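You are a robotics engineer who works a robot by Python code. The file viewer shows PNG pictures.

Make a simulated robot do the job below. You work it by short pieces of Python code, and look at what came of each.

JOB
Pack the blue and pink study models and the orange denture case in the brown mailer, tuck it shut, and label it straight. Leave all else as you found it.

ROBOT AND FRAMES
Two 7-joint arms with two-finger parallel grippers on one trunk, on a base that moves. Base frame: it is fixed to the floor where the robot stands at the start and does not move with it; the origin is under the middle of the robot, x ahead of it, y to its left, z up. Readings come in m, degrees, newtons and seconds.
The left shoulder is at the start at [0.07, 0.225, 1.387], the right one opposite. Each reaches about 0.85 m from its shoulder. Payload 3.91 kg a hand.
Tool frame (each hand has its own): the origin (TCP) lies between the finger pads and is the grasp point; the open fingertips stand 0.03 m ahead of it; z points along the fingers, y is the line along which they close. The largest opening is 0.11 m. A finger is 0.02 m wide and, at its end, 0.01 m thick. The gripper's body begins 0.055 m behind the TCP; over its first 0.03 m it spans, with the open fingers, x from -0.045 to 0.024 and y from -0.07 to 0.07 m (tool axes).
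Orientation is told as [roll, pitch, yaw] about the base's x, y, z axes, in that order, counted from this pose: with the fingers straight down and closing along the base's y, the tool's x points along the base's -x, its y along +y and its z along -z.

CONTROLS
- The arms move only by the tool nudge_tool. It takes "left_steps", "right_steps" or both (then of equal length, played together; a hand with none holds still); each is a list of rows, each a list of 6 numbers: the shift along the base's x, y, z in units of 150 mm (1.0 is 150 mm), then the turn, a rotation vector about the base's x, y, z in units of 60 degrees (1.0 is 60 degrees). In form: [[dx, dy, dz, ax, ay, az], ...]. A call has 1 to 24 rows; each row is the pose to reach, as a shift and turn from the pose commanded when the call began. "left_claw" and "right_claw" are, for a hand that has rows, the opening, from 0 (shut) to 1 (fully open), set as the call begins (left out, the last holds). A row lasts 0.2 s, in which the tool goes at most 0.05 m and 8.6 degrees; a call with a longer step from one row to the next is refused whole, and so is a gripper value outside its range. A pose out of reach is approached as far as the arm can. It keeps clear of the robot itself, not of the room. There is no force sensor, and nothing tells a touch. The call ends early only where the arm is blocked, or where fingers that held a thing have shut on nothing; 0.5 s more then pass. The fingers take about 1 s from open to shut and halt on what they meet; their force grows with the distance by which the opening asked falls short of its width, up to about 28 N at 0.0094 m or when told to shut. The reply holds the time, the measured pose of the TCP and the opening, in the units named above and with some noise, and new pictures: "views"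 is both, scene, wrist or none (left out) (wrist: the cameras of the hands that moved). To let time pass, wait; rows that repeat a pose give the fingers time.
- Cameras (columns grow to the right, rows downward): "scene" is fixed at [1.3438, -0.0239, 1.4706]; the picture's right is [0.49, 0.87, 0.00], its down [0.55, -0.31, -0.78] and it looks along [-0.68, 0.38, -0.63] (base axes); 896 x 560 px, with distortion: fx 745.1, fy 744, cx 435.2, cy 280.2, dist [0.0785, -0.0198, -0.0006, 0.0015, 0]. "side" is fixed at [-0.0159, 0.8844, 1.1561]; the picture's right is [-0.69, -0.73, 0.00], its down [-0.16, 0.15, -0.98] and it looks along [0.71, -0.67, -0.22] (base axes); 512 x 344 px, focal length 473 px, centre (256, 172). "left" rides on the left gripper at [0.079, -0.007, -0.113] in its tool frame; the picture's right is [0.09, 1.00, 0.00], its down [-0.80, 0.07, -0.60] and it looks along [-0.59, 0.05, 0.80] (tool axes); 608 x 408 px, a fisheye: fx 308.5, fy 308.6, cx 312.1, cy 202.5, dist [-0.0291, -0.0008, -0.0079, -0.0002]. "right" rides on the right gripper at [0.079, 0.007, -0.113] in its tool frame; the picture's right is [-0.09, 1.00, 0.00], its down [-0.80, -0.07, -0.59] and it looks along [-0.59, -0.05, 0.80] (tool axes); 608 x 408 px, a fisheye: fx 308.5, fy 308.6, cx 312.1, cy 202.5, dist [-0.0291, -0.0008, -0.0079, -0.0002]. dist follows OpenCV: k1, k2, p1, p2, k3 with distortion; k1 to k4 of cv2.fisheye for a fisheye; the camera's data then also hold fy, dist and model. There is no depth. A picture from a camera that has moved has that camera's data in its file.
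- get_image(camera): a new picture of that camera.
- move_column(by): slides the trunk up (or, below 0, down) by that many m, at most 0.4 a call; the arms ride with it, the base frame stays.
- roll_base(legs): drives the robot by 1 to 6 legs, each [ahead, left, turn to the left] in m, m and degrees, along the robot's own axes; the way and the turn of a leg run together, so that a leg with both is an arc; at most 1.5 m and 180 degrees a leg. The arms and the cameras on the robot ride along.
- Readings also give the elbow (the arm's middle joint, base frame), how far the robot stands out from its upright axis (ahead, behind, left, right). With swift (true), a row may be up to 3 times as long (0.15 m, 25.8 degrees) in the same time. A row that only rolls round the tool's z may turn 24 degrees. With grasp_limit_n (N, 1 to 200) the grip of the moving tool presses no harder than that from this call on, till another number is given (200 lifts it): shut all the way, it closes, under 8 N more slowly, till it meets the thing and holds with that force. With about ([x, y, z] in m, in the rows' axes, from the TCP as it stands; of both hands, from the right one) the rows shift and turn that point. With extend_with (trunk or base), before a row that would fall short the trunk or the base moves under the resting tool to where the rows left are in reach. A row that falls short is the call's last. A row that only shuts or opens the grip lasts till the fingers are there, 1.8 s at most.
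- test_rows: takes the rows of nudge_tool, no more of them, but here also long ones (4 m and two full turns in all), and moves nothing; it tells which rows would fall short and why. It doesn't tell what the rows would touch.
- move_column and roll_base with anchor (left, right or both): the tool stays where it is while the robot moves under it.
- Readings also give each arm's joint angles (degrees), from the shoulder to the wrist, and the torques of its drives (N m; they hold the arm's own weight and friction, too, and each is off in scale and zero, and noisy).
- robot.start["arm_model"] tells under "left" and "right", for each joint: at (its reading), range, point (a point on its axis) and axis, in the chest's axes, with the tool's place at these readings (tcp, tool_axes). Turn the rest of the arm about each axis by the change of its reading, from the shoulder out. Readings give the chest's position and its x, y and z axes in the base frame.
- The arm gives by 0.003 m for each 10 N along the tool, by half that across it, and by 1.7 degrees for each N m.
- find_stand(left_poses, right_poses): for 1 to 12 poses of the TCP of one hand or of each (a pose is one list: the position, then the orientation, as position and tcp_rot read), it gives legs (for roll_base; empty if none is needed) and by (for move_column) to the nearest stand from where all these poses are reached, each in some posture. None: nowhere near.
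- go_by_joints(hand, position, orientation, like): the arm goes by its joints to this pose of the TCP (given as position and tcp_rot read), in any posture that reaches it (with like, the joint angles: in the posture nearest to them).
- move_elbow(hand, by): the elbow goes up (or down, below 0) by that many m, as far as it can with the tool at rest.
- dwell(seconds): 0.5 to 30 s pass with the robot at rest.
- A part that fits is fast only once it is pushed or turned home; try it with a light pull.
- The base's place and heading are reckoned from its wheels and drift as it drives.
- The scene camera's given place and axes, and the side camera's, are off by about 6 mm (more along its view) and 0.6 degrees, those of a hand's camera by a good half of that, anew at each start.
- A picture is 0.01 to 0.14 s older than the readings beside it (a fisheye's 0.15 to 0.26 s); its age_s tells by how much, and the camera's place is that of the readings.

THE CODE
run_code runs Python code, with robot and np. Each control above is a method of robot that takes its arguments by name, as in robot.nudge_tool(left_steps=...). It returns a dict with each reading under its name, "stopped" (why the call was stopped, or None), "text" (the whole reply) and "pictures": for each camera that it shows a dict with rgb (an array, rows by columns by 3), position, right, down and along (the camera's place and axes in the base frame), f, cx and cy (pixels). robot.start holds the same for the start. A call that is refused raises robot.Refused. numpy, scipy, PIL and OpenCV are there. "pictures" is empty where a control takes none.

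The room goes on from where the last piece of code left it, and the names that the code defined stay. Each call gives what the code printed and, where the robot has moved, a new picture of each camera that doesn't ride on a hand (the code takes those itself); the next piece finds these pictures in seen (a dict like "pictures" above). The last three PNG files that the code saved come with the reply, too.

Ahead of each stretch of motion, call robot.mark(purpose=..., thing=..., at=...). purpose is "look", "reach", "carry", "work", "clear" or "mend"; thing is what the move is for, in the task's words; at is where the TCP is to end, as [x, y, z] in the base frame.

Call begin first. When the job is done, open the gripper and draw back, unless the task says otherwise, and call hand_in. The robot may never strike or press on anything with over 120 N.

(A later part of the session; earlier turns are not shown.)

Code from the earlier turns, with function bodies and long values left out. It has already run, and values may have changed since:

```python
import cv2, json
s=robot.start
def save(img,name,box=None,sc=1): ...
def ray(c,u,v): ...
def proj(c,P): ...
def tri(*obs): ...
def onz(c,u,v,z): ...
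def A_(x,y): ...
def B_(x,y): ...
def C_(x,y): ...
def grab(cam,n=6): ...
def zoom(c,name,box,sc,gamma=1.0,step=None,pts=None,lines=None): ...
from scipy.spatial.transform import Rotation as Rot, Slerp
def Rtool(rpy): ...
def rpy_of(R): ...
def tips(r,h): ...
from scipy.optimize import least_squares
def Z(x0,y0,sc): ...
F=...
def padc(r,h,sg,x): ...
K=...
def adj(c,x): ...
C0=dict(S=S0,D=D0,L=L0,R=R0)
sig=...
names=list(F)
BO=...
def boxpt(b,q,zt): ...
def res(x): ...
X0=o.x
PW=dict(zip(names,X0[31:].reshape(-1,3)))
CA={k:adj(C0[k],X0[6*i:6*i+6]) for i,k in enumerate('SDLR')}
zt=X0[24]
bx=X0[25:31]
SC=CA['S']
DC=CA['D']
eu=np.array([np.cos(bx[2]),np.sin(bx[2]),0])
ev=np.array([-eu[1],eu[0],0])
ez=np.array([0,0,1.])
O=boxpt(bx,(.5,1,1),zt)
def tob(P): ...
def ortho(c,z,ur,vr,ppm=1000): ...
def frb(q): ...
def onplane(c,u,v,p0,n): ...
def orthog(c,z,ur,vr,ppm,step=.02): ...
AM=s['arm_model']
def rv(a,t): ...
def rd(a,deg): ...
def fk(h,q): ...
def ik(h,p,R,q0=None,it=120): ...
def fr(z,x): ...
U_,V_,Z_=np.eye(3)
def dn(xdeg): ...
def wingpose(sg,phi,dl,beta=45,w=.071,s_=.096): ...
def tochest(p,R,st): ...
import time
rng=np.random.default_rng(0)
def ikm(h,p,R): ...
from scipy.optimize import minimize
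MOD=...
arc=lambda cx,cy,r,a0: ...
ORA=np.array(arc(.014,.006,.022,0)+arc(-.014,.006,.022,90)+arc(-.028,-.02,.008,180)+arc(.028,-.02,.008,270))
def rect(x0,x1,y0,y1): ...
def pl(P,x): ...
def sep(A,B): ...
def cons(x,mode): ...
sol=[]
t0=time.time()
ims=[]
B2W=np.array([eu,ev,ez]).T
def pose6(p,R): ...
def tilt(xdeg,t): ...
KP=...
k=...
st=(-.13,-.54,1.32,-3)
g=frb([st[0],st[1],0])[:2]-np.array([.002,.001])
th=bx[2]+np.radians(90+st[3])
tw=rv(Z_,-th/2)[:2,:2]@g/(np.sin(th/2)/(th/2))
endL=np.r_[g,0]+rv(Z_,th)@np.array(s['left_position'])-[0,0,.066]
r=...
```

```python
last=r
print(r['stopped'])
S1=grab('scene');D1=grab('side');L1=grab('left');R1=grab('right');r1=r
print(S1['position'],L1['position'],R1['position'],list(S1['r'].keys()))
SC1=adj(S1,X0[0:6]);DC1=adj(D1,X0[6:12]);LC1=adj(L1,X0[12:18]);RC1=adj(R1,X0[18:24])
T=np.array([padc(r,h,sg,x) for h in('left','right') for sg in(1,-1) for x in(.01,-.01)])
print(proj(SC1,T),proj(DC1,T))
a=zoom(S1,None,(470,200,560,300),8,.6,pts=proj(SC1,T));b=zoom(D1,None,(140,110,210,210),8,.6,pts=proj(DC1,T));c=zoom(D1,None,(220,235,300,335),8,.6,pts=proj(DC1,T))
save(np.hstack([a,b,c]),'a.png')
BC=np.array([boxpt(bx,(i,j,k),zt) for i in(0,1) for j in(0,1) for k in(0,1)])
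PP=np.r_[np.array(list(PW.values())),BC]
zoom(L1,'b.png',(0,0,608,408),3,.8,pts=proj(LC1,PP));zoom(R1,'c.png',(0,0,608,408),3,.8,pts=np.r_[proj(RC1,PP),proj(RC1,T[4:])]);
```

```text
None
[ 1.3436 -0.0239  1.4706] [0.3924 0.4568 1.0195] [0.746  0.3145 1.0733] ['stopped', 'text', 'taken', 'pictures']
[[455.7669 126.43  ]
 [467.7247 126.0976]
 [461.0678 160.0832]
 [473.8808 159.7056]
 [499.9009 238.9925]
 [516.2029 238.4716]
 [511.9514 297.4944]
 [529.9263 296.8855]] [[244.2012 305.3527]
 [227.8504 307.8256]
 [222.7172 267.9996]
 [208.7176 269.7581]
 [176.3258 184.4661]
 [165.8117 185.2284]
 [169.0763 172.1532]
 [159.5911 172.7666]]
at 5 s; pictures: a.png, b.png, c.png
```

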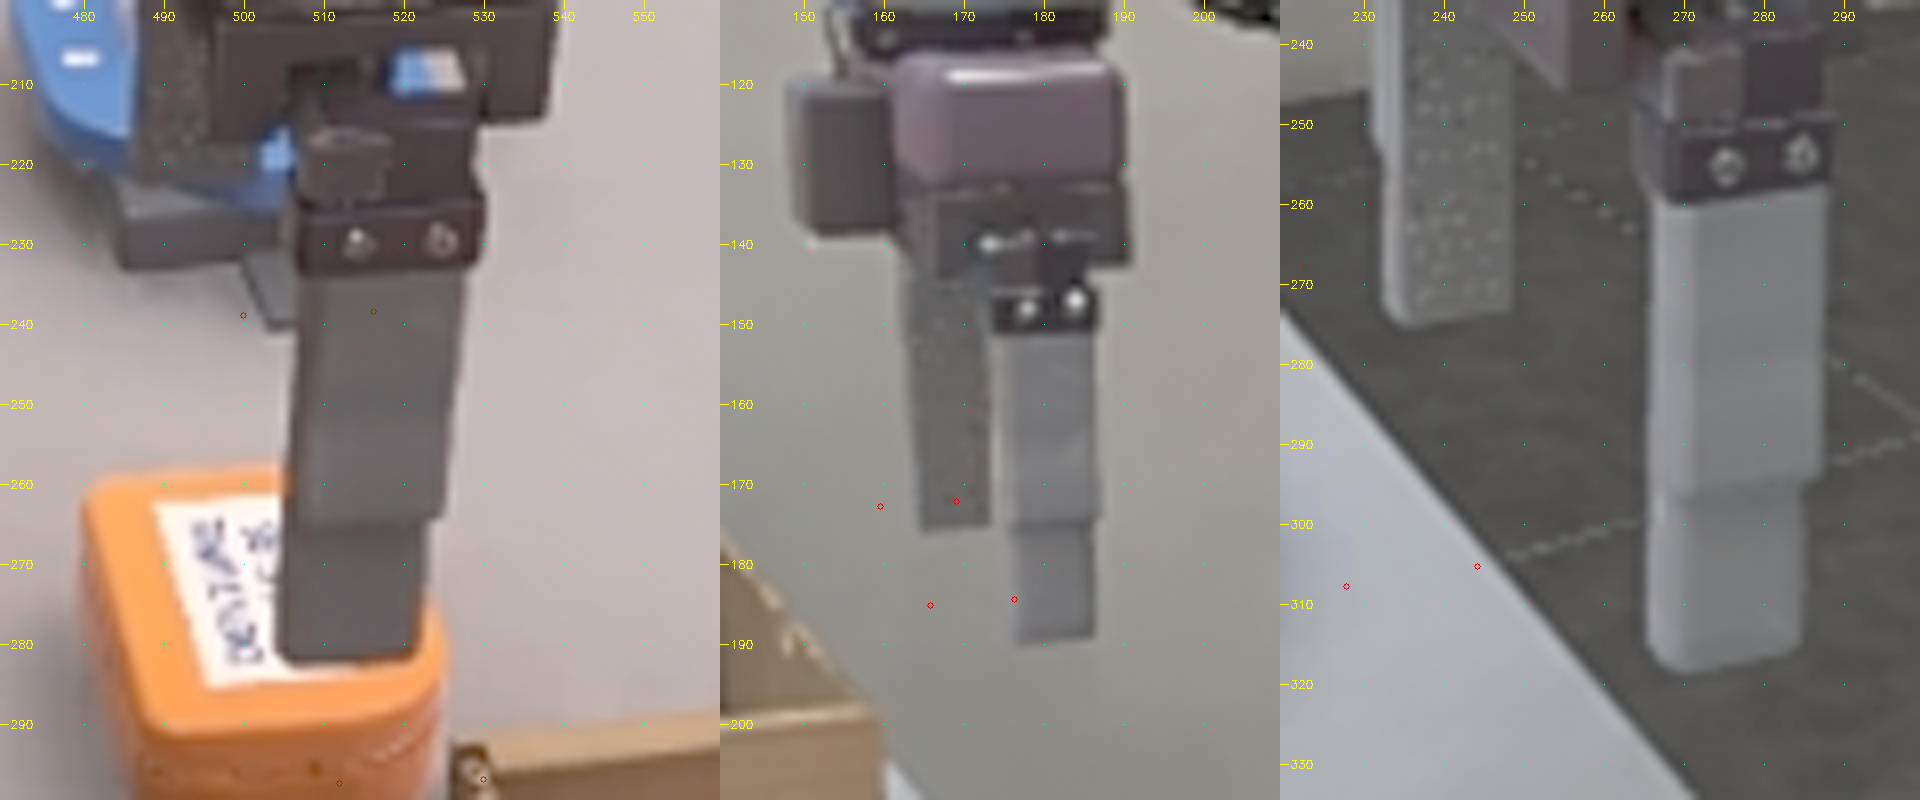

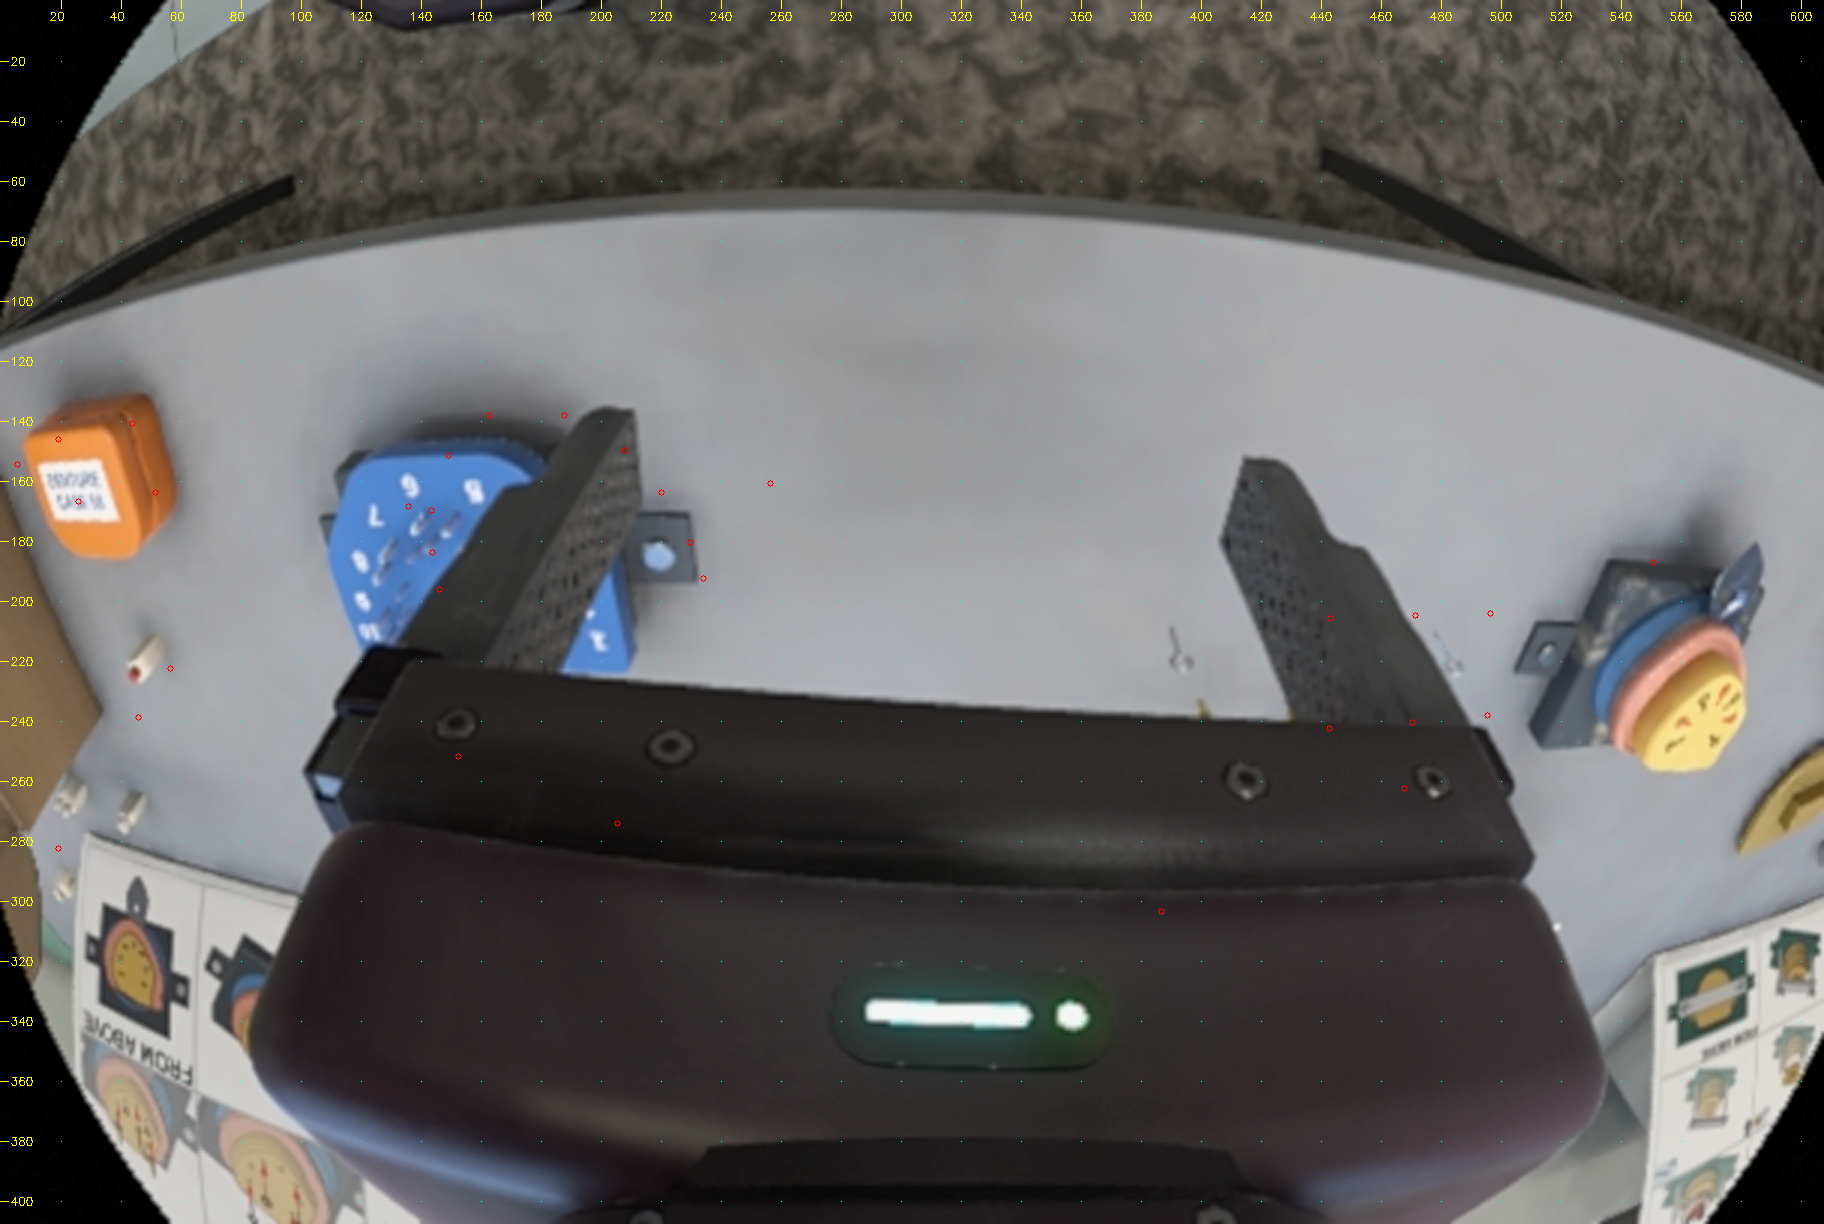

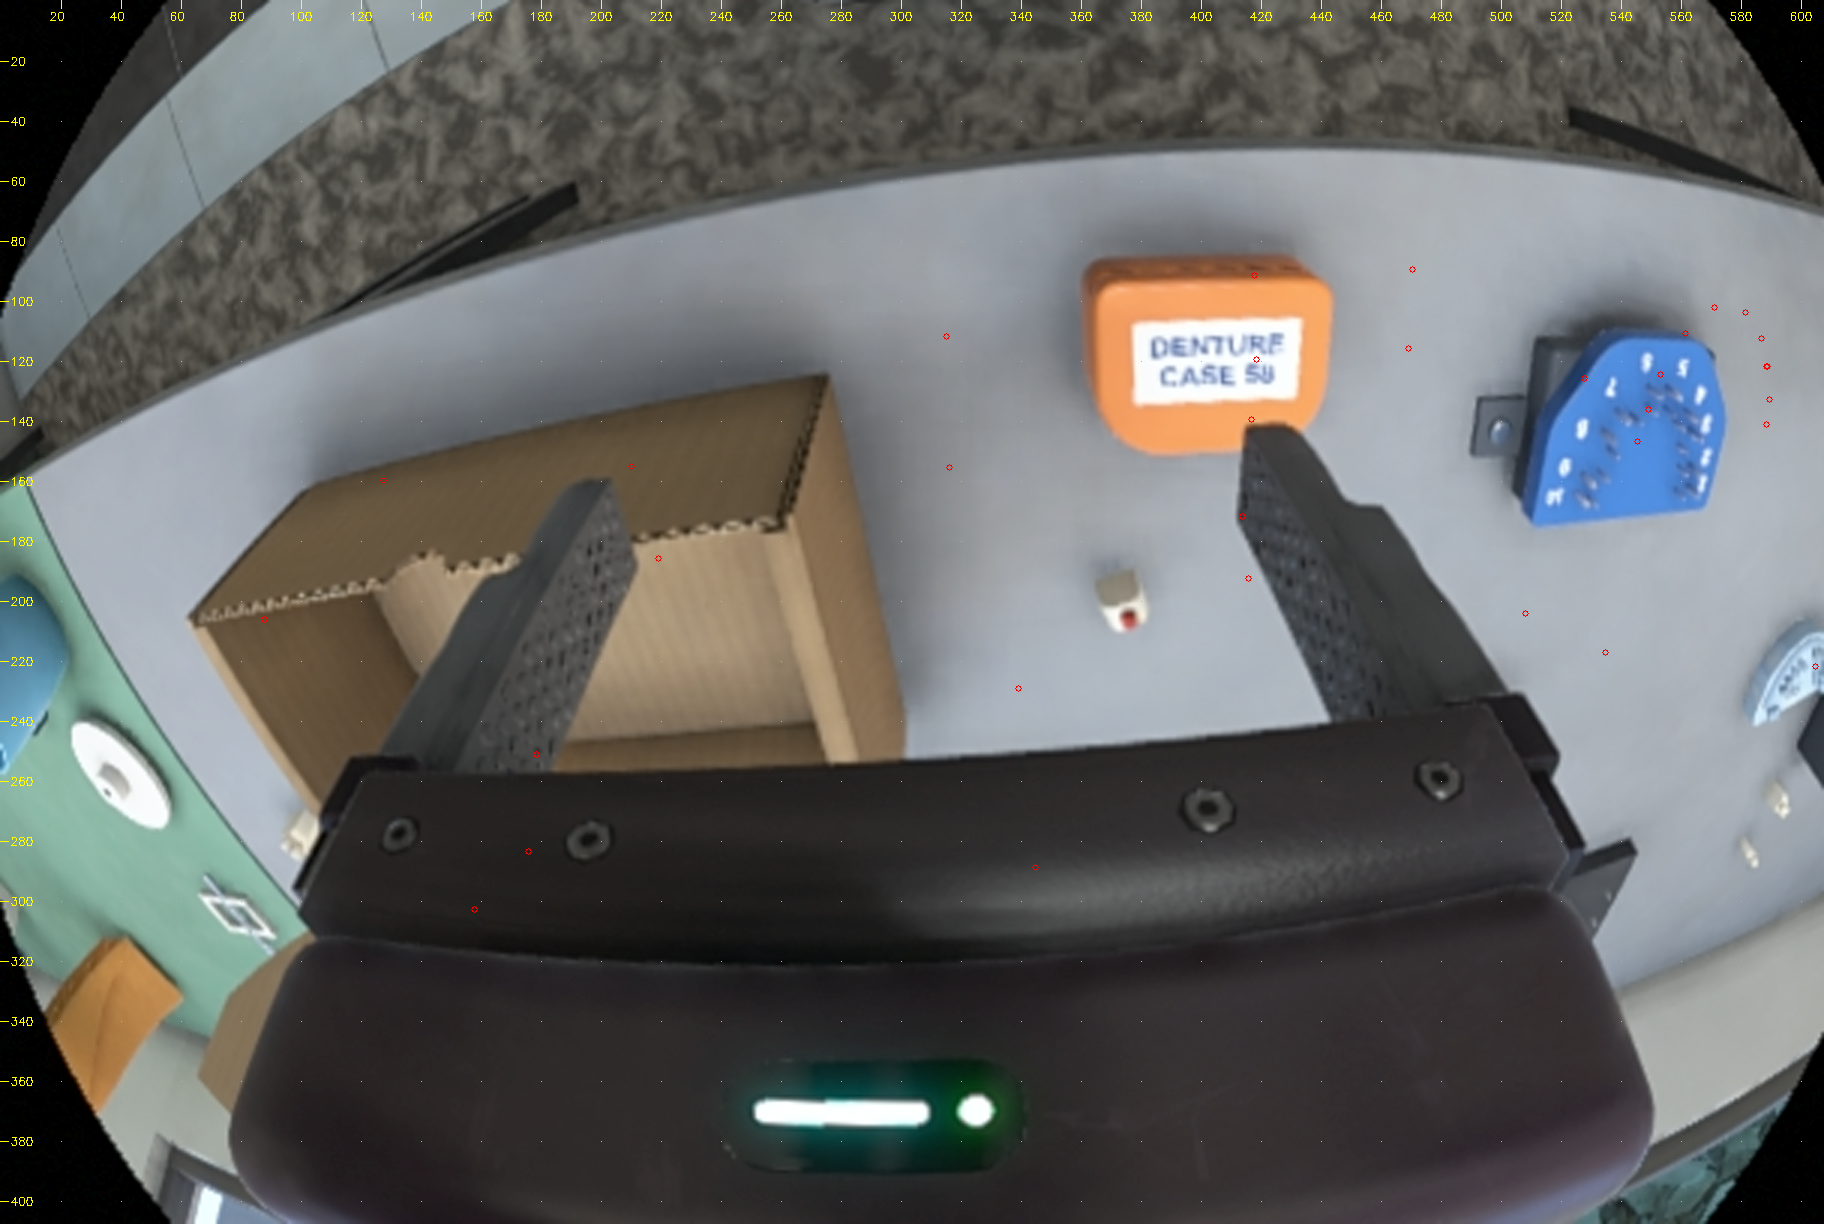

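```python
z3=Z(0,0,3)
for n,p in dict(n5=(474,491),n6=(410,485),n7=(376,516),n8=(361,561),n9=(362,601),n10=(370,632),n1=(598,641),screwL=(659,555),red=(134,674),scrI=(1547,654),oFL=(102,460),oBL=(119,521),oBR=(55,520),oFR=(39,463)).items(): F[n]['L1']=z3(*p)
for n,p in dict(n1=(1702,484),n2=(1706,457),n3=(1706,423),n4=(1699,394),n5=(1683,368),n6=(1647,363),n7=(1611,388),n8=(1581,429),n9=(1564,467),n10=(1554,497),screwR=(1500,432),red=(1129,619),oFL=(1301,317),oBL=(1297,398),oBR=(1135,405),oFR=(1132,323)).items(): F[n]['R1']=z3(*p)
BO+=[('R1',(0,0,0),z3(828,374)),('R1',(0,0,1),z3(790,515)),('R1',(1,0,1),z3(189,621)),('R1',(1,0,0),z3(305,490)),('R1',(0,1,0),z3(906,715)),('L1',(0,1,0),z3(101,713))]
def tpt(r,h,q): return np.array(r[h+'_position'])+Rtool(r[h+'_tcp_rot'])@np.array(q)
K1=[('R1',padc(r1,'right',-1,.01),z3(610,480)),('R1',padc(r1,'right',-1,-.01),z3(637,566)),('R1',padc(r1,'right',1,.01),z3(1246,427)),('R1',padc(r1,'right',1,-.01),z3(1237,521)),
('L1',padc(r1,'left',-1,.01),z3(633,411)),('L1',padc(r1,'left',1,.01),z3(1245,457)),('L1',padc(r1,'left',1,-.01),z3(1221,548)),
('D',padc(r1,'left',-1,.01),Z(220,235,8)(233,313)),('D',padc(r1,'left',-1,-.01),Z(220,235,8)(123,327)),('D',padc(r1,'right',-1,.01),Z(140,110,8)(273,526)),('D',padc(r1,'right',-1,-.01),Z(140,110,8)(200,531)),
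('D',tpt(r1,'left',[0,.064,.03]),Z(220,235,8)(455,663)),('D',tpt(r1,'right',[0,.064,.03]),Z(140,110,8)(335,641)),('S',tpt(r1,'right',[0,-.064,.03]),Z(470,200,8)(349,665))]
C0['L1']=L1;C0['R1']=R1
PIV=np.array([.6517,.0329,0])
def o2w(P,d): return (np.array(P)-PIV)@rv(Z_,d[2]).T+PIV+np.array([d[0],d[1],0])
def camw(c,d):
    c=dict(c);c['position']=o2w(c['position'],d)
    for k in('right','down','along'): c[k]=rv(Z_,d[2])@np.array(c[k])
    return c
def cams(x):
    C={};j=0
    for k in C0:
        i='SDLR'.index(k[0]);c=adj(C0[k],x[6*i:6*i+6])
        if k[0] in 'LR':
            c=adj(c,x[34+6*j:40+6*j]);j+=1
        C[k]=camw(c,x[31:34]) if len(k)>1 else c
    return C,34+6*j
def res(x):
    C,n0=cams(x);zt=x[24];b=x[25:31];P=x[n0:].reshape(-1,3);r=[]
    for i,k in enumerate('SDLR'): r+=list(x[6*i:6*i+6]/sig[k])
    r+=list((x[34:n0].reshape(-1,6)/([.0005]*3+[.0015]*3)).ravel())
    for k in C:
        idx=[i for i,n in enumerate(names) if k in F[n]]
        if idx: r+=list(((proj(C[k],P[idx])-np.array([F[names[i]][k] for i in idx]))/.6).ravel())
    r.append((P[names.index('tblk')][2]-zt)/.001)
    r.append((P[names.index('screwL')][2]-P[names.index('scrI')][2])/.001)
    zz=np.array([P[names.index('n%d'%i)][2] for i in range(1,11)]);r+=list((zz-zz.mean())/.0003)
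    for k,p,uv in K: r+=list((proj(C[k],p)-uv)/(1.5 if k[0] in 'LR' else 1.))
    for k,p,uv in K1: r+=list((proj(C[k],o2w(p,x[31:34]))-uv)/(1.5 if k[0] in 'LR' else 1.))
    for k,q,uv in BO: r+=list((proj(C[k],boxpt(b,q,zt))-uv)/.7)
    return np.array(r)
DR=np.array([0,0,.07])
def solve(verbose=True):
    global X0,PW,CA,zt,bx,SC,DC,eu,ev,O,DR,B2W,names
    names=list(F);nh=sum(k[0] in 'LR' for k in C0)
    x=np.r_[X0[:31],DR,np.zeros(6*nh)]
    C,_=cams(x)
    P0=[PW[n] if n in PW else tri(*[(C[k],*uv) for k,uv in F[n].items()])[0] for n in names]
    o=least_squares(res,np.r_[x,np.ravel(P0)],loss='soft_l1',x_scale='jac')
    X0=o.x;CA,n0=cams(X0);PW=dict(zip(names,X0[n0:].reshape(-1,3)));zt=X0[24];bx=X0[25:31];DR=X0[31:34]
    SC=CA['S'];DC=CA['D'];eu=np.array([np.cos(bx[2]),np.sin(bx[2]),0]);ev=np.array([-eu[1],eu[0],0]);O=boxpt(bx,(.5,1,1),zt);B2W=np.array([eu,ev,ez]).T
    print('cost',o.cost,len(o.fun),'table',zt,'box',bx,np.degrees(bx[2]),'drift',DR[:2],np.degrees(DR[2]))
    for i,k in enumerate('SDLR'): print(k,X0[6*i:6*i+3],np.degrees(X0[6*i+3:6*i+6]))
    if verbose:
        for n in names: print(n,tob(PW[n]),{k:np.round(proj(CA[k],PW[n])-uv,1).tolist() for k,uv in F[n].items() if abs(proj(CA[k],PW[n])-uv).max()>.8})
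        print([(k,np.round(proj(CA[k],o2w(p,DR))-uv,1).tolist()) for k,p,uv in K1])
        print([(k,q,np.round(proj(CA[k],boxpt(bx,q,zt))-uv,1).tolist()) for k,q,uv in BO])
solve()
def cam(name,n=6):
    c=grab(name,n);i=['scene','side','left','right'].index(name);a=adj(c,X0[6*i:6*i+6])
    a=camw(a,DR) if i>1 else a
    a['raw']=c
    return a
def cur(h,r=None):
    r=r or last
    return tob(o2w(r[h+'_position'],DR)),B2W.T@rv(Z_,DR[2])@Rtool(r[h+'_tcp_rot'])
def b2o(p): return (frb(p)-PIV-np.array([DR[0],DR[1],0]))@rv(Z_,DR[2])+PIV
def Rb2o(): return rv(Z_,-DR[2])@B2W
print(cur('left'),cur('right'),tob(o2w(PIV,DR)))
```

```text
cost 29.20956275468337 340 table 0.8015602567038655 box [ 0.7926  0.3976 -0.3285  0.2173  0.1441  0.0871] -18.8243350779846 drift [-0.013 -0.002] 3.3338668459304506
S [-0.0008  0.0002  0.0023] [-0.2293 -0.7842 -0.3767]
D [ 0.0012  0.001  -0.0011] [-0.0009 -0.3457 -0.4652]
L [-0.0008 -0.     -0.0042] [-0.5324 -0.0904 -0.1275]
R [ 0.0027 -0.0022  0.0029] [ 0.1066 -0.0616  0.1087]
red [-0.1952 -0.0492 -0.0685] {}
n1 [-0.4406 -0.0848 -0.0633] {}
n2 [-0.4391 -0.0966 -0.0633] {}
n3 [-0.434  -0.1117 -0.0634] {}
n4 [-0.4262 -0.1241 -0.0634] {}
n5 [-0.4127 -0.135  -0.0634] {}
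n6 [-0.3917 -0.1371 -0.0634] {}
n7 [-0.3757 -0.1272 -0.0635] {}
n8 [-0.3641 -0.1113 -0.0635] {}
n9 [-0.3591 -0.0968 -0.0633] {}
n10 [-0.3572 -0.0842 -0.0635] {}
screwL [-0.4572 -0.1012 -0.0839] {}
screwR [-0.3409 -0.1011 -0.0842] {}
oFL [-0.2499 -0.1552 -0.0621] {}
oBL [-0.2485 -0.13   -0.0614] {}
oBR [-0.1983 -0.1324 -0.061 ] {}
oFR [-0.1992 -0.1575 -0.0617] {}
pR [-0.324  -0.0006 -0.0766] {}
pL [-0.3799  0.0337 -0.0769] {}
sl1 [-0.6894 -0.0218 -0.0633] {}
sl2 [-0.6576 -0.0218 -0.0629] {}
sl3 [-0.6259 -0.0217 -0.0629] {}
tb1 [-0.6888 -0.0511 -0.0822] {}
tb2 [-0.6569 -0.0515 -0.0821] {}
tb3 [-0.6253 -0.0511 -0.0825] {}
scrI [-0.7634 -0.0712 -0.0835] {}
tblk [-0.686   0.0404 -0.0872] {}
blueR [-0.5892  0.0935 -0.076 ] {}
tooth [ 0.1289  0.041  -0.0662] {}
[('R1', [0.7, -0.9]), ('R1', [0.9, 1.4]), ('R1', [-1.4, -0.0]), ('R1', [-1.3, 1.7]), ('L1', [2.0, -0.4]), ('L1', [-0.8, 0.6]), ('L1', [-1.4, 0.2]), ('D', [0.2, -0.0]), ('D', [0.0, 0.4]), ('D', [0.6, -0.5]), ('D', [0.1, -0.4]), ('D', [-0.1, 0.5]), ('D', [0.1, -0.5]), ('S', [-0.8, -0.0])]
[('S', (0, 0, 1), [-0.1, 0.2]), ('S', (0, 0, 0), [-0.1, -0.2]), ('S', (1, 0, 1), [0.7, -0.6]), ('S', (1, 0, 0), [0.2, 0.6]), ('S', (1, 1, 0), [0.6, -0.3]), ('S', (1, 1, 1), [-0.9, 0.1]), ('D', (0, 0, 1), [-0.1, 0.5]), ('D', (0, 0, 0), [-0.0, -0.4]), ('D', (1, 0, 1), [0.1, -0.3]), ('D', (0, 1, 0), [-0.2, -0.8]), ('D', (0, 1, 1), [0.2, 0.6]), ('R1', (0, 0, 0), [0.3, -0.1]), ('R1', (0, 0, 1), [-0.1, 0.1]), ('R1', (1, 0, 1), [-0.8, -0.1]), ('R1', (1, 0, 0), [0.6, -0.7]), ('R1', (0, 1, 0), [-0.3, 0.2]), ('L1', (0, 1, 0), [0.8, -0.3])]
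(array([-0.5372, -0.1679,  0.0181]), array([[-0.0583, -0.9983,  0.0016],
       [-0.9983,  0.0583, -0.0018],
       [ 0.0017, -0.0017, -1.    ]])) (array([-0.1443, -0.1671,  0.0719]), array([[-0.0583, -0.9983,  0.0015],
       [-0.9983,  0.0583, -0.0036],
       [ 0.0035, -0.0017, -1.    ]])) [-0.136  -0.5409 -0.8887]
at 5 s; pictures: none, as the robot has not moved
```

```python
ZT=zt-O[2]
CMD={h:cur(h) for h in('left','right')}
for h in CMD: CMD[h]=(CMD[h][0],dn(np.degrees(np.arctan2(CMD[h][1][1,0],CMD[h][1][0,0]))))
def ang(Ra,Rb): return np.degrees(Rot.from_matrix(Ra@Rb.T).magnitude())
def dense(start,wps,v=.035,w=7.,smooth=1.):
    """wps: (p,R[,v]) ; returns poses sampled at 1/20 row, smoothed in time"""
    P=[np.array(start[0],float)];Q=[start[1]]
    for wp in wps:
        p=np.array(wp[0],float);R=wp[1];vv=wp[2] if len(wp)>2 else v
        p0,R0_=P[-1],Q[-1];n=max(1,int(np.ceil(20*max(np.linalg.norm(p-p0)/vv,ang(R,R0_)/w))))
        rvv=Rot.from_matrix(R@R0_.T).as_rotvec()
        for i in range(1,n+1): P.append(p0+(p-p0)*i/n);Q.append(Rot.from_rotvec(rvv*i/n).as_matrix()@R0_)
    P=np.array(P);q=Rot.from_matrix(np.array(Q)).as_quat()
    for i in range(1,len(q)):
        if q[i]@q[i-1]<0:q[i]*=-1
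    m=int(20*smooth)
    if m>0:
        X=np.c_[P,q];X=np.r_[np.repeat(X[:1],2*m,0),X,np.repeat(X[-1:],2*m,0)];k=np.ones(2*m+1)/(2*m+1)
        X=np.array([np.convolve(X[:,j],k,'valid') for j in range(7)]).T;P=X[:,:3];q=X[:,3:]
    return P,Rot.from_quat(q).as_matrix()
def plan(n=None,**kw):
    hs={h:kw.pop(h) for h in('left','right') if h in kw}
    D={h:dense(CMD[h],w,**kw) for h,w in hs.items()}
    n=n or max(int(np.ceil((len(d[0])-1)/20)) for d in D.values())
    return {h:[(d[0][j],d[1][j]) for j in np.round(np.arange(1,n+1)/n*(len(d[0])-1)).astype(int)] for h,d in D.items()}
def rows(h,poses,start=None):
    p0,R0_=start or CMD[h];M=Rb2o()
    return [[float(x) for x in np.r_[M@(np.array(p)-p0)/.15,M@Rot.from_matrix(R@R0_.T).as_rotvec()/np.radians(60)]] for p,R in poses]
def test(pl_):
    k={h:(v if len(v)<=24 else [v[int(round(i))] for i in np.linspace(0,len(v)-1,24)]) for h,v in pl_.items()}
    r=robot.test_rows(**{h+'_steps':rows(h,v) for h,v in k.items()});print({h:len(v) for h,v in pl_.items()},r['text']);return r
def show(hs=('left','right')):
    for h in hs:
        p,R=cur(h);print(h,'p',p,'err mm',np.round(1e3*(p-CMD[h][0]),1),'deg %.1f'%ang(R,CMD[h][1]),'w',last[h+'_gripper_width'],'q',last[h+'_joint angles'],'tq',last[h+'_joint torques'])
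def run(pl_,lw=None,rw=None,**kw):
    global last
    n=len(next(iter(pl_.values())))
    for a in range(0,n,24):
        k={h+'_steps':rows(h,v[a:a+24]) for h,v in pl_.items()}
        if a==0:
            if lw is not None:k['left_claw']=float(lw/.11)
            if rw is not None:k['right_claw']=float(rw/.11)
        last=robot.nudge_tool(**k,**kw)
        if last['stopped'] or 'short' in last['text']:
            print('STOP',last['text'])
            for h in pl_: CMD[h]=cur(h)
            return False
        for h,v in pl_.items(): CMD[h]=(np.array(v[a:a+24][-1][0],float),v[a:a+24][-1][1])
    print('t',last['clock']);show(list(pl_));return True
def grip(lw=None,rw=None,**kw): return run({h:[CMD[h]] for h,w in(('left',lw),('right',rw)) if w is not None},lw,rw,**kw)
def mark(pu,th,p): robot.mark(purpose=pu,thing=th,at=[round(float(x),4) for x in b2o(p)])
save(np.hstack([orthog(CA[k],O[2]-.0617,(-.28,-.16),(-.2,-.08),4000)[:480] for k in('R1','L1','S')]),'a.png')
Ro=dn(-92.6);gO=np.array([-.2238,-.1465,ZT+.038])
pO=np.array([.062,-.080,ZT+.003+.038])
p1=plan(right=[(gO+[0,0,.05],Ro),(gO,Ro,.02)])
test(p1)
test(dict(right=[(gO,Ro),(gO+[0,0,.105],Ro),([-.1,-.13,.058],dn(-55)),([0,-.1,.058],dn(-20)),(pO+[0,0,.1],dn(0)),(pO,dn(0))]));
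```

```text
{'right': 8} right hand would fall short: row 4, 5, 6, 7, 8 (row 4: the arm would meet the robot's body; short by 0.02 m and 0.0 degrees; another posture of the arm reaches the last pose; with extend_with the robot looks for a place from which the rows are in reach)
{'right': 6} right hand would fall short: row 1, 2, 3, 4, 5, 6 (row 1: the arm would meet the robot's body; short by 0.061 m and 0.0 degrees; another posture of the arm reaches the last pose; with extend_with the robot looks for a place from which the rows are in reach)
at 5 s; pictures: scene, side, a.png
```

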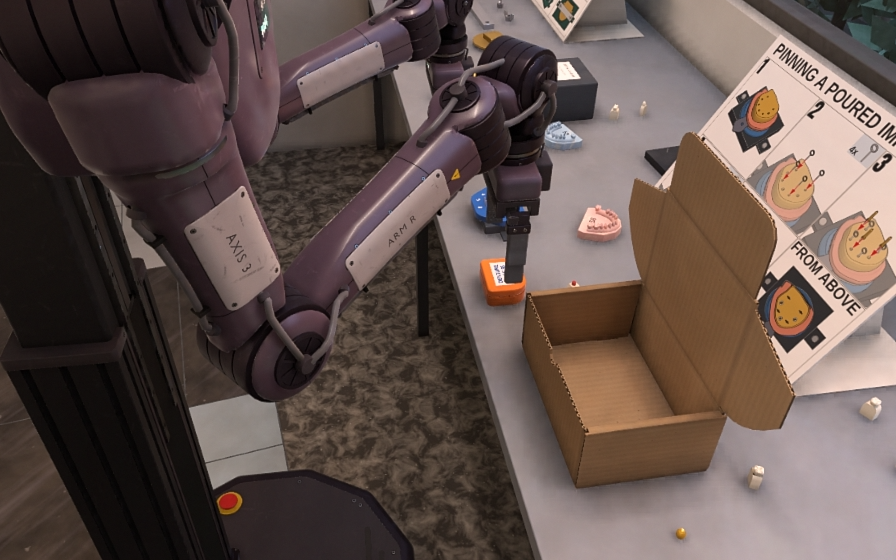

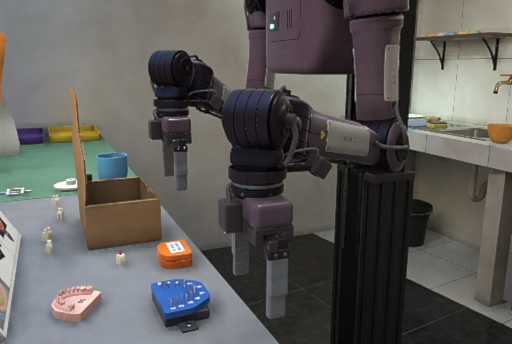

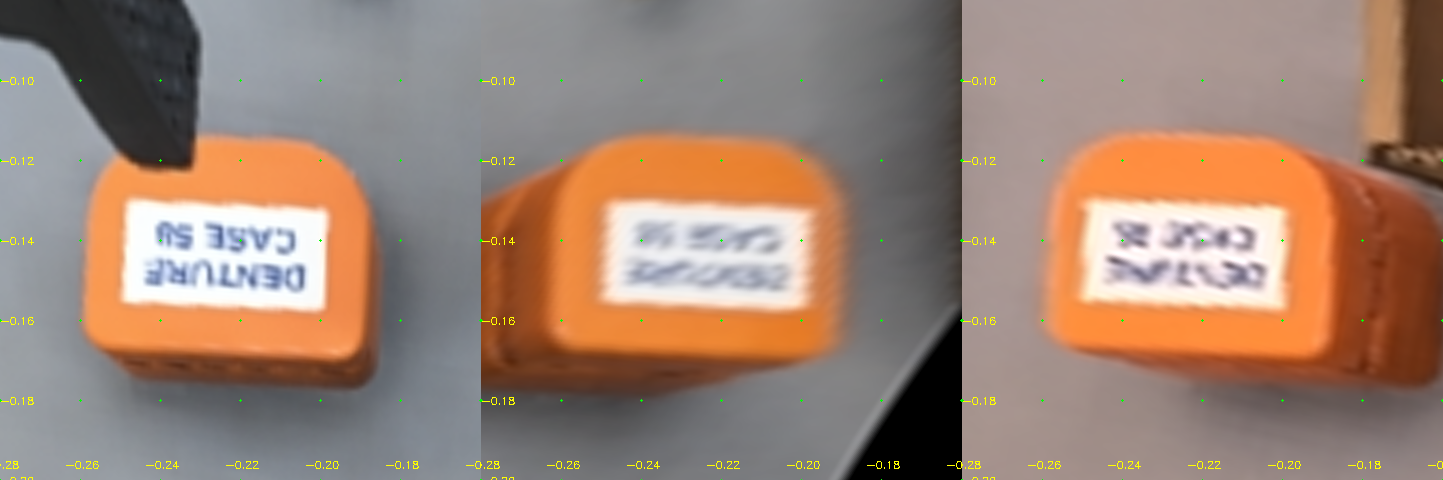

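```python
park=([.2,-.2,.08],dn(-90))
gP=np.array([-.3372,.0416,ZT+.006]);RP=tilt(-31,18);gP=gP-.03*RP[:,2]
RPp=tilt(-61,18);pP=np.array([0,-.041,ZT+.009])-.03*RPp[:,2]
gB=np.array([-.614,.057,ZT+.034]);RB=dn(-166);pB=np.array([-.047,-.084,ZT+.037]);RBp=dn(-109)
def tl(L,Rr=None): return test(dict(left=L,right=Rr or [park]*len(L)))
up=np.array([0,0,.11])
tl([(gP+up/2,RP),(gP,RP),(gP+up,RP),([-.2,-.11,.06],RP),(pP+up+[0,-.03,0],RPp),(pP,RPp)])
tl([(gB+up/2,RB),(gB,RB),(gB+up/2,RB),([-.25,-.11,.06],RBp),(pB+up,RBp),(pB,RBp)])
tl([(gO+up/2,Ro),(gO,Ro),(gO+up,Ro),([-.057,-.08,.06],dn(-180)),([-.057,-.08,-.046],dn(-180))])
tl([(gO+up/2,Ro),(gO,Ro),(gO+up,Ro),([.057,-.08,.06],dn(-180)),([.057,-.08,-.046],dn(-180))])
for t in (10,20,30):
    Rt=tilt(-92.6,t);test(dict(right=[(gO+up/2,Rt),(gO,Rt)]))
print(robot.find_stand(right_poses=[list(b2o(gO))+list(rpy_of(Rb2o()@Ro))],left_poses=[list(b2o(p))+list(rpy_of(Rb2o()@R)) for p,R in[(pP,RPp),(pB,RBp),(gB,RB)]])['text'])
```

```text
{'left': 6, 'right': 6} left hand would fall short: row 1, 2, 3, 4, 5, 6 (row 1: the arm would meet the robot's body; short by 0.256 m and 56.0 degrees; the last pose is in reach with the trunk moved by -0.25 m; with extend_with the robot looks for a place from which the rows are in reach)
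right hand would fall short: row 1, 2, 3, 4, 5, 6 (row 1: the arm would meet the robot's body; short by 0.278 m and 3.0 degrees; another posture of the arm reaches the last pose; with extend_with the robot looks for a place from which the rows are in reach)
{'left': 6, 'right': 6} left hand would fall short: row 4, 5, 6 (row 4: the arm would meet the robot's body; short by 0.09 m and 12.0 degrees; the last pose is in reach with the trunk moved by -0.1 m; with extend_with the robot looks for a place from which the rows are in reach)
right hand would fall short: row 1, 2, 3, 4, 5, 6 (row 1: the arm would meet the robot's body; short by 0.279 m and 3.0 degrees; another posture of the arm reaches the last pose; with extend_with the robot looks for a place from which the rows are in reach)
{'left': 5, 'right': 5} left hand would fall short: row 1, 2, 3, 4, 5 (row 1: the arm would meet the robot's body; short by 0.258 m and 1.0 degrees; the last pose is in reach with the trunk moved by -0.1 m; with extend_with the robot looks for a place from which the rows are in reach)
right hand would fall short: row 1, 2, 3, 4, 5 (row 1: the arm would meet the robot's body; short by 0.283 m and 2.0 degrees; another posture of the arm reaches the last pose; with extend_with the robot looks for a place from which the rows are in reach)
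{'left': 5, 'right': 5} left hand would fall short: row 1, 2, 3, 4, 5 (row 1: the arm would meet the robot's body; short by 0.258 m and 1.0 degrees; no clear posture reaches the last pose from here; it does with the base -0.071 m ahead and -0.071 to the left and the trunk moved by -0.15; with extend_with the robot looks for a place from which the rows are in reach)
right hand would fall short: row 1, 2, 3, 4, 5 (row 1: the arm would meet the robot's body; short by 0.283 m and 2.0 degrees; another posture of the arm reaches the last pose; with extend_with the robot looks for a place from which the rows are in reach)
{'right': 2} every row is in reach
{'right': 2} every row is in reach
{'right': 2} every row is in reach
legs: [[0.225, 0.075, 0.0], [0.0, 0.0, -30.0]]
by: 0.0
at 5 s; pictures: scene, side
```

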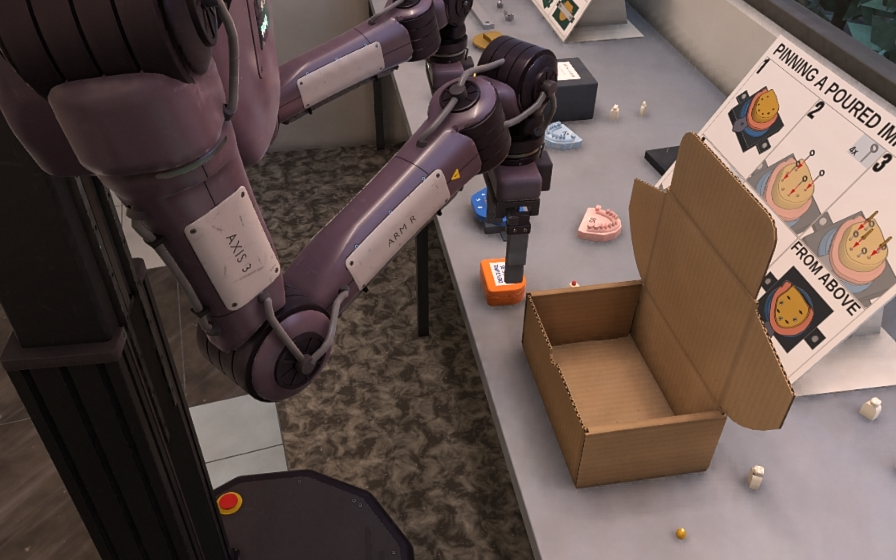

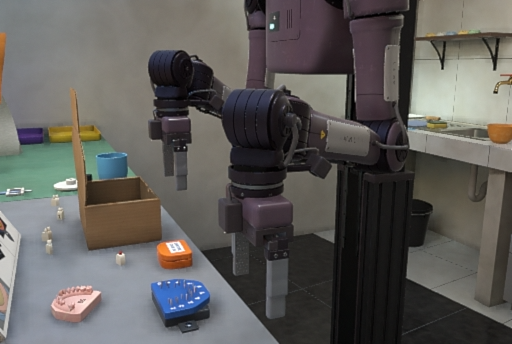

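```python
Ro=tilt(-92.6,11);Rop=tilt(0,11)
gO=np.array([-.2238,-.1455,ZT+.0095])-.03*Ro[:,2]
pO=np.array([.061,-.079,ZT+.0035+.0095])-.03*Rop[:,2]
W1=[(gO+[0,0,.045],Ro),(gO,Ro,.02)]
W2=[(gO+[0,0,.03],Ro,.025),(gO+[.03,.005,.115],tilt(-80,11)),([-.06,-.12,.07],tilt(-40,11)),(pO+[0,-.005,.115],Rop),(pO+[0,0,.06],Rop)]
W3=[(pO,Rop,.02)]
W4=[(pO+[0,0,.11],Rop),([.22,-.16,.10],Rop)]
test(dict(right=[w[:2] for w in W1+W2+W3+W4]))
p1=plan(right=W1);test(p1);
```

```text
{'right': 10} right hand would fall short: row 5, 6, 7, 8, 9, 10 (row 5: the arm would meet the robot's body; short by 0.099 m and 29.0 degrees; another posture of the arm reaches the last pose; with extend_with the robot looks for a place from which the rows are in reach)
{'right': 8} every row is in reach
at 5 s; pictures: scene, side
```

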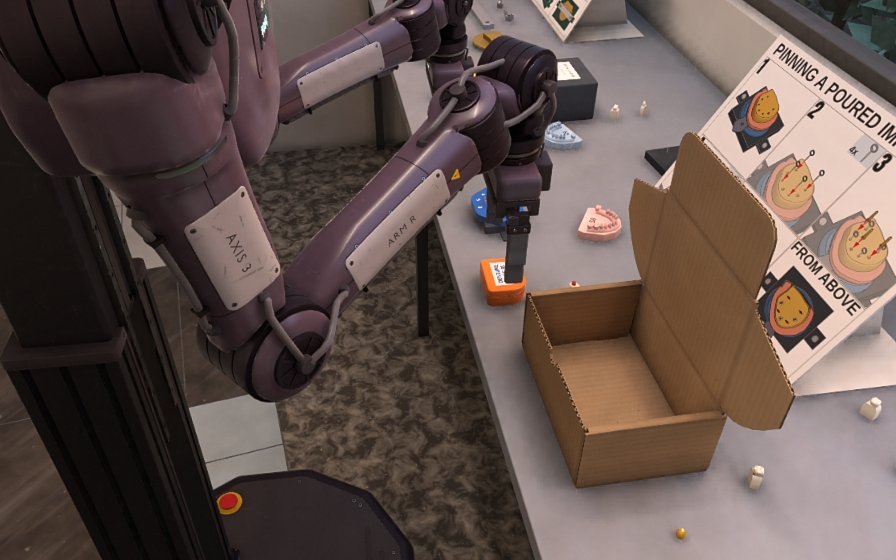

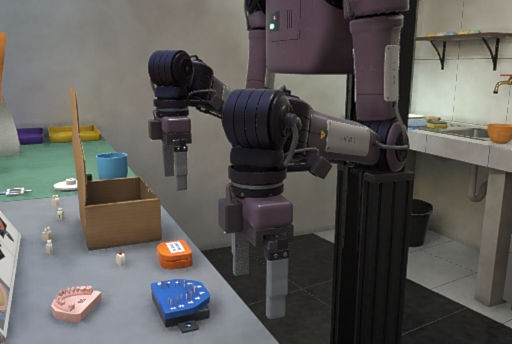

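```python
def tochest2(p,R,r=None,dz=0):
    r=r or last;A=np.array(r['chest axes']);c=np.array(r['chest position'])+[0,0,dz]
    return A@(b2o(p)-c),A@Rb2o()@R
def fromchest(p,r=None):
    r=r or last;return tob(o2w(np.array(r['chest position'])+np.array(p)@np.array(r['chest axes']),DR))
def follow(h,poses,q=None,start=None,dz=0,pr=True):
    q=np.array(last[h+'_joint angles'] if q is None else q,float);lo,hi=np.array(AM[h]['range']).T;prev=start or CMD[h];out=[]
    for wp in poses:
        P,Q=dense(prev,[wp[:2]],v=.2,w=40,smooth=0);prev=wp[:2]
        for p,R in zip(P,Q):
            pc,Rc=tochest2(p,R,dz=dz)
            for k in range(3):
                pp,RR,ax,pt=fk(h,q);e=np.r_[pc-pp,.3*Rot.from_matrix(Rc@RR.T).as_rotvec()]
                J=np.r_[np.cross(ax,pp-pt).T,.3*ax.T]
                dq=J.T@np.linalg.solve(J@J.T+1e-5*np.eye(6),e)
                lk=((q<=lo+.01)&(dq<0))|((q>=hi-.01)&(dq>0))
                if lk.any(): J[:,lk]=0;dq=J.T@np.linalg.solve(J@J.T+1e-5*np.eye(6),e)
                q=np.clip(q+np.degrees(dq),lo,hi)
        out.append(q)
        if pr: print('  ',np.round(wp[0],3),np.round(q),'e %.4f'%np.linalg.norm(e),'elbow',np.round(fromchest(pt[3]),2))
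    return out
print('park');follow('right',[(CMD['right'][0]+[d,0,0],CMD['right'][1]) for d in(.0,.03,.066,.1,.2)])
print('ora');follow('right',plan(right=[([-.2238,-.1465,ZT+.088],dn(-92.6)),([-.2238,-.1465,ZT+.038],dn(-92.6),.02)])['right'])
print('path');follow('right',W1+W2+W3+W4);
for d in ([.2,0,0],[.2,0,-.04],[.2,0.08,-.02]):
    test(dict(right=[(CMD['right'][0]+d,CMD['right'][1])]))
test(dict(right=[(CMD['right'][0]+[.3,0,0],tilt(-90,20))]));
```

```text
park
   [-0.144 -0.167  0.072] [   6.   -4.  -40.  106.    2. -114.   39.] e 0.0000 elbow [ 0.06 -0.44  0.14]
   [-0.114 -0.167  0.072] [   4.   -2.  -37.  110.    1. -114.   36.] e 0.0000 elbow [ 0.07 -0.45  0.13]
   [-0.078 -0.167  0.072] [   1.   -0.  -32.  113.    1. -114.   31.] e 0.0000 elbow [ 0.08 -0.46  0.13]
   [-0.044 -0.167  0.072] [  -1.    1.  -27.  116.    1. -115.   26.] e 0.0000 elbow [ 0.09 -0.48  0.13]
   [ 0.056 -0.167  0.072] [  -6.    1.  -10.  121.    0. -114.   10.] e 0.0000 elbow [ 0.09 -0.5   0.13]
ora
   [-0.15  -0.166  0.067] [   7.   -5.  -41.  104.    2. -113.   39.] e 0.0000 elbow [ 0.06 -0.44  0.14]
   [-0.167 -0.161  0.052] [   8.   -6.  -42.  100.    2. -110.   41.] e 0.0000 elbow [ 0.05 -0.43  0.14]
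   [-0.191 -0.155  0.03 ] [   9.   -8.  -44.   93.    2. -106.   42.] e 0.0000 elbow [ 0.04 -0.42  0.14]
   [-0.212 -0.15   0.009] [  11.  -10.  -45.   86.    3. -102.   43.] e 0.0000 elbow [ 0.03 -0.41  0.15]
   [-0.223 -0.147 -0.012] [ 12. -12. -46.  81.   3. -98.  43.] e 0.0000 elbow [ 0.02 -0.41  0.15]
   [-0.224 -0.147 -0.031] [ 12. -12. -46.  78.   3. -95.  43.] e 0.0000 elbow [ 0.02 -0.41  0.15]
   [-0.224 -0.147 -0.045] [ 11. -12. -46.  76.   3. -93.  43.] e 0.0000 elbow [ 0.02 -0.41  0.15]
   [-0.224 -0.147 -0.049] [ 11. -12. -46.  76.   3. -92.  43.] e 0.0000 elbow [ 0.02 -0.41  0.15]
path
   [-0.224 -0.151 -0.003] [ 14.  -4. -56.  89.   4. -93.  52.] e 0.0000 elbow [ 0.06 -0.4   0.14]
   [-0.224 -0.151 -0.048] [ 13.  -4. -57.  82.   4. -86.  53.] e 0.0000 elbow [ 0.06 -0.41  0.14]
   [-0.224 -0.151 -0.018] [ 13.  -4. -57.  87.   4. -91.  52.] e 0.0000 elbow [ 0.06 -0.4   0.14]
   [-0.194 -0.146  0.067] [  11.   -4.  -48.  102.   -4. -103.   38.] e 0.0000 elbow [ 0.06 -0.42  0.14]
   [-0.06 -0.12  0.07] [  -2.  -13.  -12.  112.  -23. -105.  -20.] e 0.0000 elbow [ 0.02 -0.47  0.14]
   [ 0.067 -0.084  0.07 ] [  12.  -21.   18.  103.  -30. -115.  -79.] e 0.0000 elbow [-0.   -0.41  0.16]
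   [ 0.067 -0.079  0.015] [   9.  -17.   17.   96.  -31. -106.  -77.] e 0.0000 elbow [ 0.02 -0.42  0.15]
   [ 0.067 -0.079 -0.045] [  8. -12.  15.  87. -31. -96. -75.] e 0.0000 elbow [ 0.04 -0.42  0.14]
   [ 0.067 -0.079  0.065] [  12.  -20.   18.  102.  -31. -114.  -79.] e 0.0000 elbow [ 0.   -0.4   0.16]
   [ 0.22 -0.16  0.1 ] [ 170.  147. -147.  134.   84. -115. -172.] e 0.5946 elbow [ 0.26 -0.52  0.19]
{'right': 1} right hand would fall short: row 1 (row 1: the arm would meet the robot's body; short by 0.136 m and 0.0 degrees; another posture of the arm reaches the last pose; with extend_with the robot looks for a place from which the rows are in reach)
{'right': 1} right hand would fall short: row 1 (row 1: the arm would meet the robot's body; short by 0.109 m and 0.0 degrees; another posture of the arm reaches the last pose; with extend_with the robot looks for a place from which the rows are in reach)
{'right': 1} right hand would fall short: row 1 (row 1: the arm would meet the robot's body; short by 0.15 m and 0.0 degrees; another posture of the arm reaches the last pose; with extend_with the robot looks for a place from which the rows are in reach)
{'right': 1} right hand would fall short: row 1 (row 1: the arm would meet the robot's body; short by 0.162 m and 11.0 degrees; another posture of the arm reaches the last pose; with extend_with the robot looks for a place from which the rows are in reach)
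at 5 s; pictures: scene, side
```

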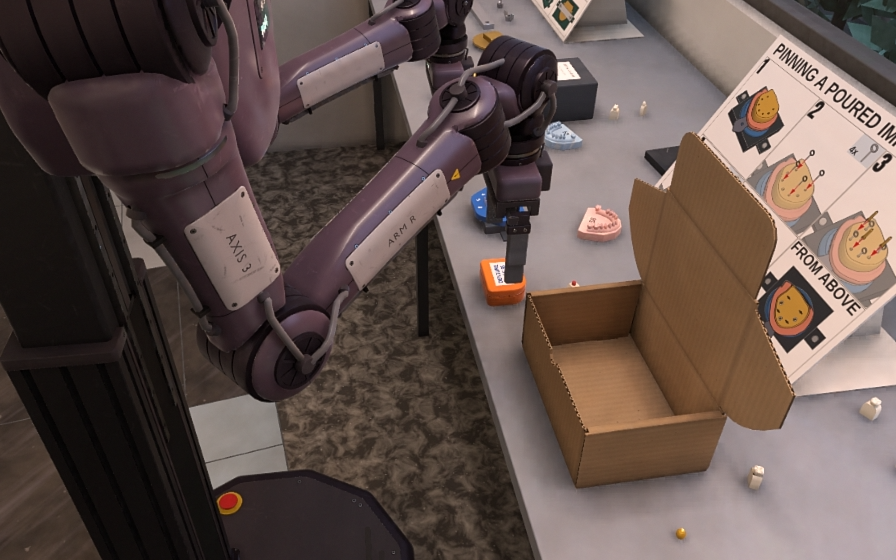

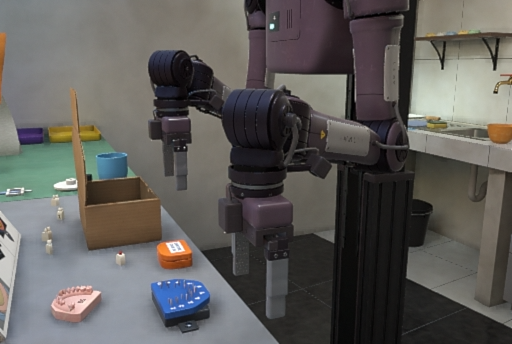

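```python
Rop=tilt(-185,11)
pO=np.array([.053,-.0795,ZT+.0035+.0095])-.03*Rop[:,2]
W2=[(gO+[0,0,.03],Ro,.025),(gO+[.025,.005,.11],tilt(-110,11)),([-.06,-.12,.065],tilt(-150,11)),(pO+[0,-.008,.105],Rop),(pO+[0,-.002,.05],Rop)]
W3=[(pO,Rop,.02)]
W4=[(pO+[0,0,.10],Rop),([.22,-.16,.10],Rop)]
test(dict(right=[w[:2] for w in W1+W2+W3+W4]))
follow('right',W1+W2+W3+W4)
print('left pink')
pP=np.array([-.003,-.041,ZT+.009])-.03*RPp[:,2]
follow('left',[(gP+up/2,RP),(gP,RP),(gP+[0,-.05,.08],RP),([-.2,-.12,.06],RPp),(pP+up+[0,-.03,0],RPp),(pP,RPp)]);
print('left blue')
follow('left',[(gB+up/2,RB),(gB,RB),(gB+up/2,RB),([-.25,-.11,.06],RBp),(pB+up,RBp),(pB,RBp)]);
```

```text
{'right': 10} right hand would fall short: row 10 (row 10: joint 6 at its end (1 is at the shoulder); short by 0.129 m and 0.0 degrees; another posture of the arm reaches the last pose; with extend_with the robot looks for a place from which the rows are in reach)
   [-0.224 -0.151 -0.003] [ 14.  -4. -56.  89.   4. -93.  52.] e 0.0000 elbow [ 0.06 -0.4   0.14]
   [-0.224 -0.151 -0.048] [ 13.  -4. -57.  82.   4. -86.  53.] e 0.0000 elbow [ 0.06 -0.41  0.14]
   [-0.224 -0.151 -0.018] [ 13.  -4. -57.  87.   4. -91.  52.] e 0.0000 elbow [ 0.06 -0.4   0.14]
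   [-0.199 -0.146  0.062] [  18.   -3.  -57.   97.   11. -106.   63.] e 0.0000 elbow [ 0.07 -0.38  0.15]
   [-0.06  -0.12   0.065] [  17.   11.  -47.  105.   23. -113.   80.] e 0.0000 elbow [ 0.14 -0.39  0.15]
   [ 0.047 -0.087  0.06 ] [  15.   13.  -30.  101.   20. -115.   99.] e 0.0000 elbow [ 0.15 -0.4   0.15]
   [ 0.047 -0.081  0.005] [  13.   11.  -30.   93.   21. -106.   98.] e 0.0000 elbow [ 0.14 -0.41  0.15]
   [ 0.047 -0.079 -0.045] [ 11.   8. -29.  86.  21. -98.  97.] e 0.0000 elbow [ 0.13 -0.41  0.14]
   [ 0.047 -0.079  0.055] [  16.   12.  -30.   99.   20. -114.   98.] e 0.0000 elbow [ 0.15 -0.39  0.15]
   [ 0.22 -0.16  0.1 ] [  -9.   37.  -14.  120.   57. -115.   58.] e 0.0190 elbow [ 0.14 -0.5   0.13]
left pink
   [-0.329  0.037  0.002] [ 25.  10. -29.  75.  45. -92.  41.] e 0.0000 elbow [-0.39 -0.32  0.17]
   [-0.329  0.037 -0.053] [ 23.   4. -23.  66.  42. -81.  41.] e 0.0000 elbow [-0.36 -0.33  0.16]
   [-0.329 -0.013  0.027] [  21.   19.  -37.   90.   51. -102.   44.] e 0.0000 elbow [-0.44 -0.34  0.17]
   [-0.2  -0.12  0.06] [  20.   24.  -60.  113.   44. -107.   48.] e 0.0000 elbow [-0.46 -0.35  0.17]
   [ 0.001 -0.079  0.06 ] [  34.  -11.  -65.   73.   38. -103.   57.] e 0.0000 elbow [-0.27 -0.3   0.19]
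   [ 0.001 -0.049 -0.05 ] [ 29. -19. -54.  50.  31. -79.  57.] e 0.0000 elbow [-0.23 -0.32  0.19]
left blue
   [-0.614  0.057  0.002] [ 39.  21.  23.  44. -15. -87. -89.] e 0.0000 elbow [-0.46 -0.27  0.23]
   [-0.614  0.057 -0.053] [ 43.  23.  19.  29. -12. -76. -91.] e 0.0000 elbow [-0.47 -0.25  0.24]
   [-0.614  0.057  0.002] [ 39.  21.  24.  44. -15. -87. -89.] e 0.0000 elbow [-0.46 -0.27  0.23]
   [-0.25 -0.11  0.06] [   3.    5.  -20.  111.   16. -113.  -10.] e 0.0000 elbow [-0.38 -0.42  0.13]
   [-0.047 -0.084  0.06 ] [  21.  -11.  -40.   83.   18. -107.    8.] e 0.0000 elbow [-0.28 -0.34  0.17]
   [-0.047 -0.084 -0.05 ] [ 17. -13. -37.  68.  16. -90.   7.] e 0.0000 elbow [-0.27 -0.36  0.16]
at 5 s; pictures: scene, side
```

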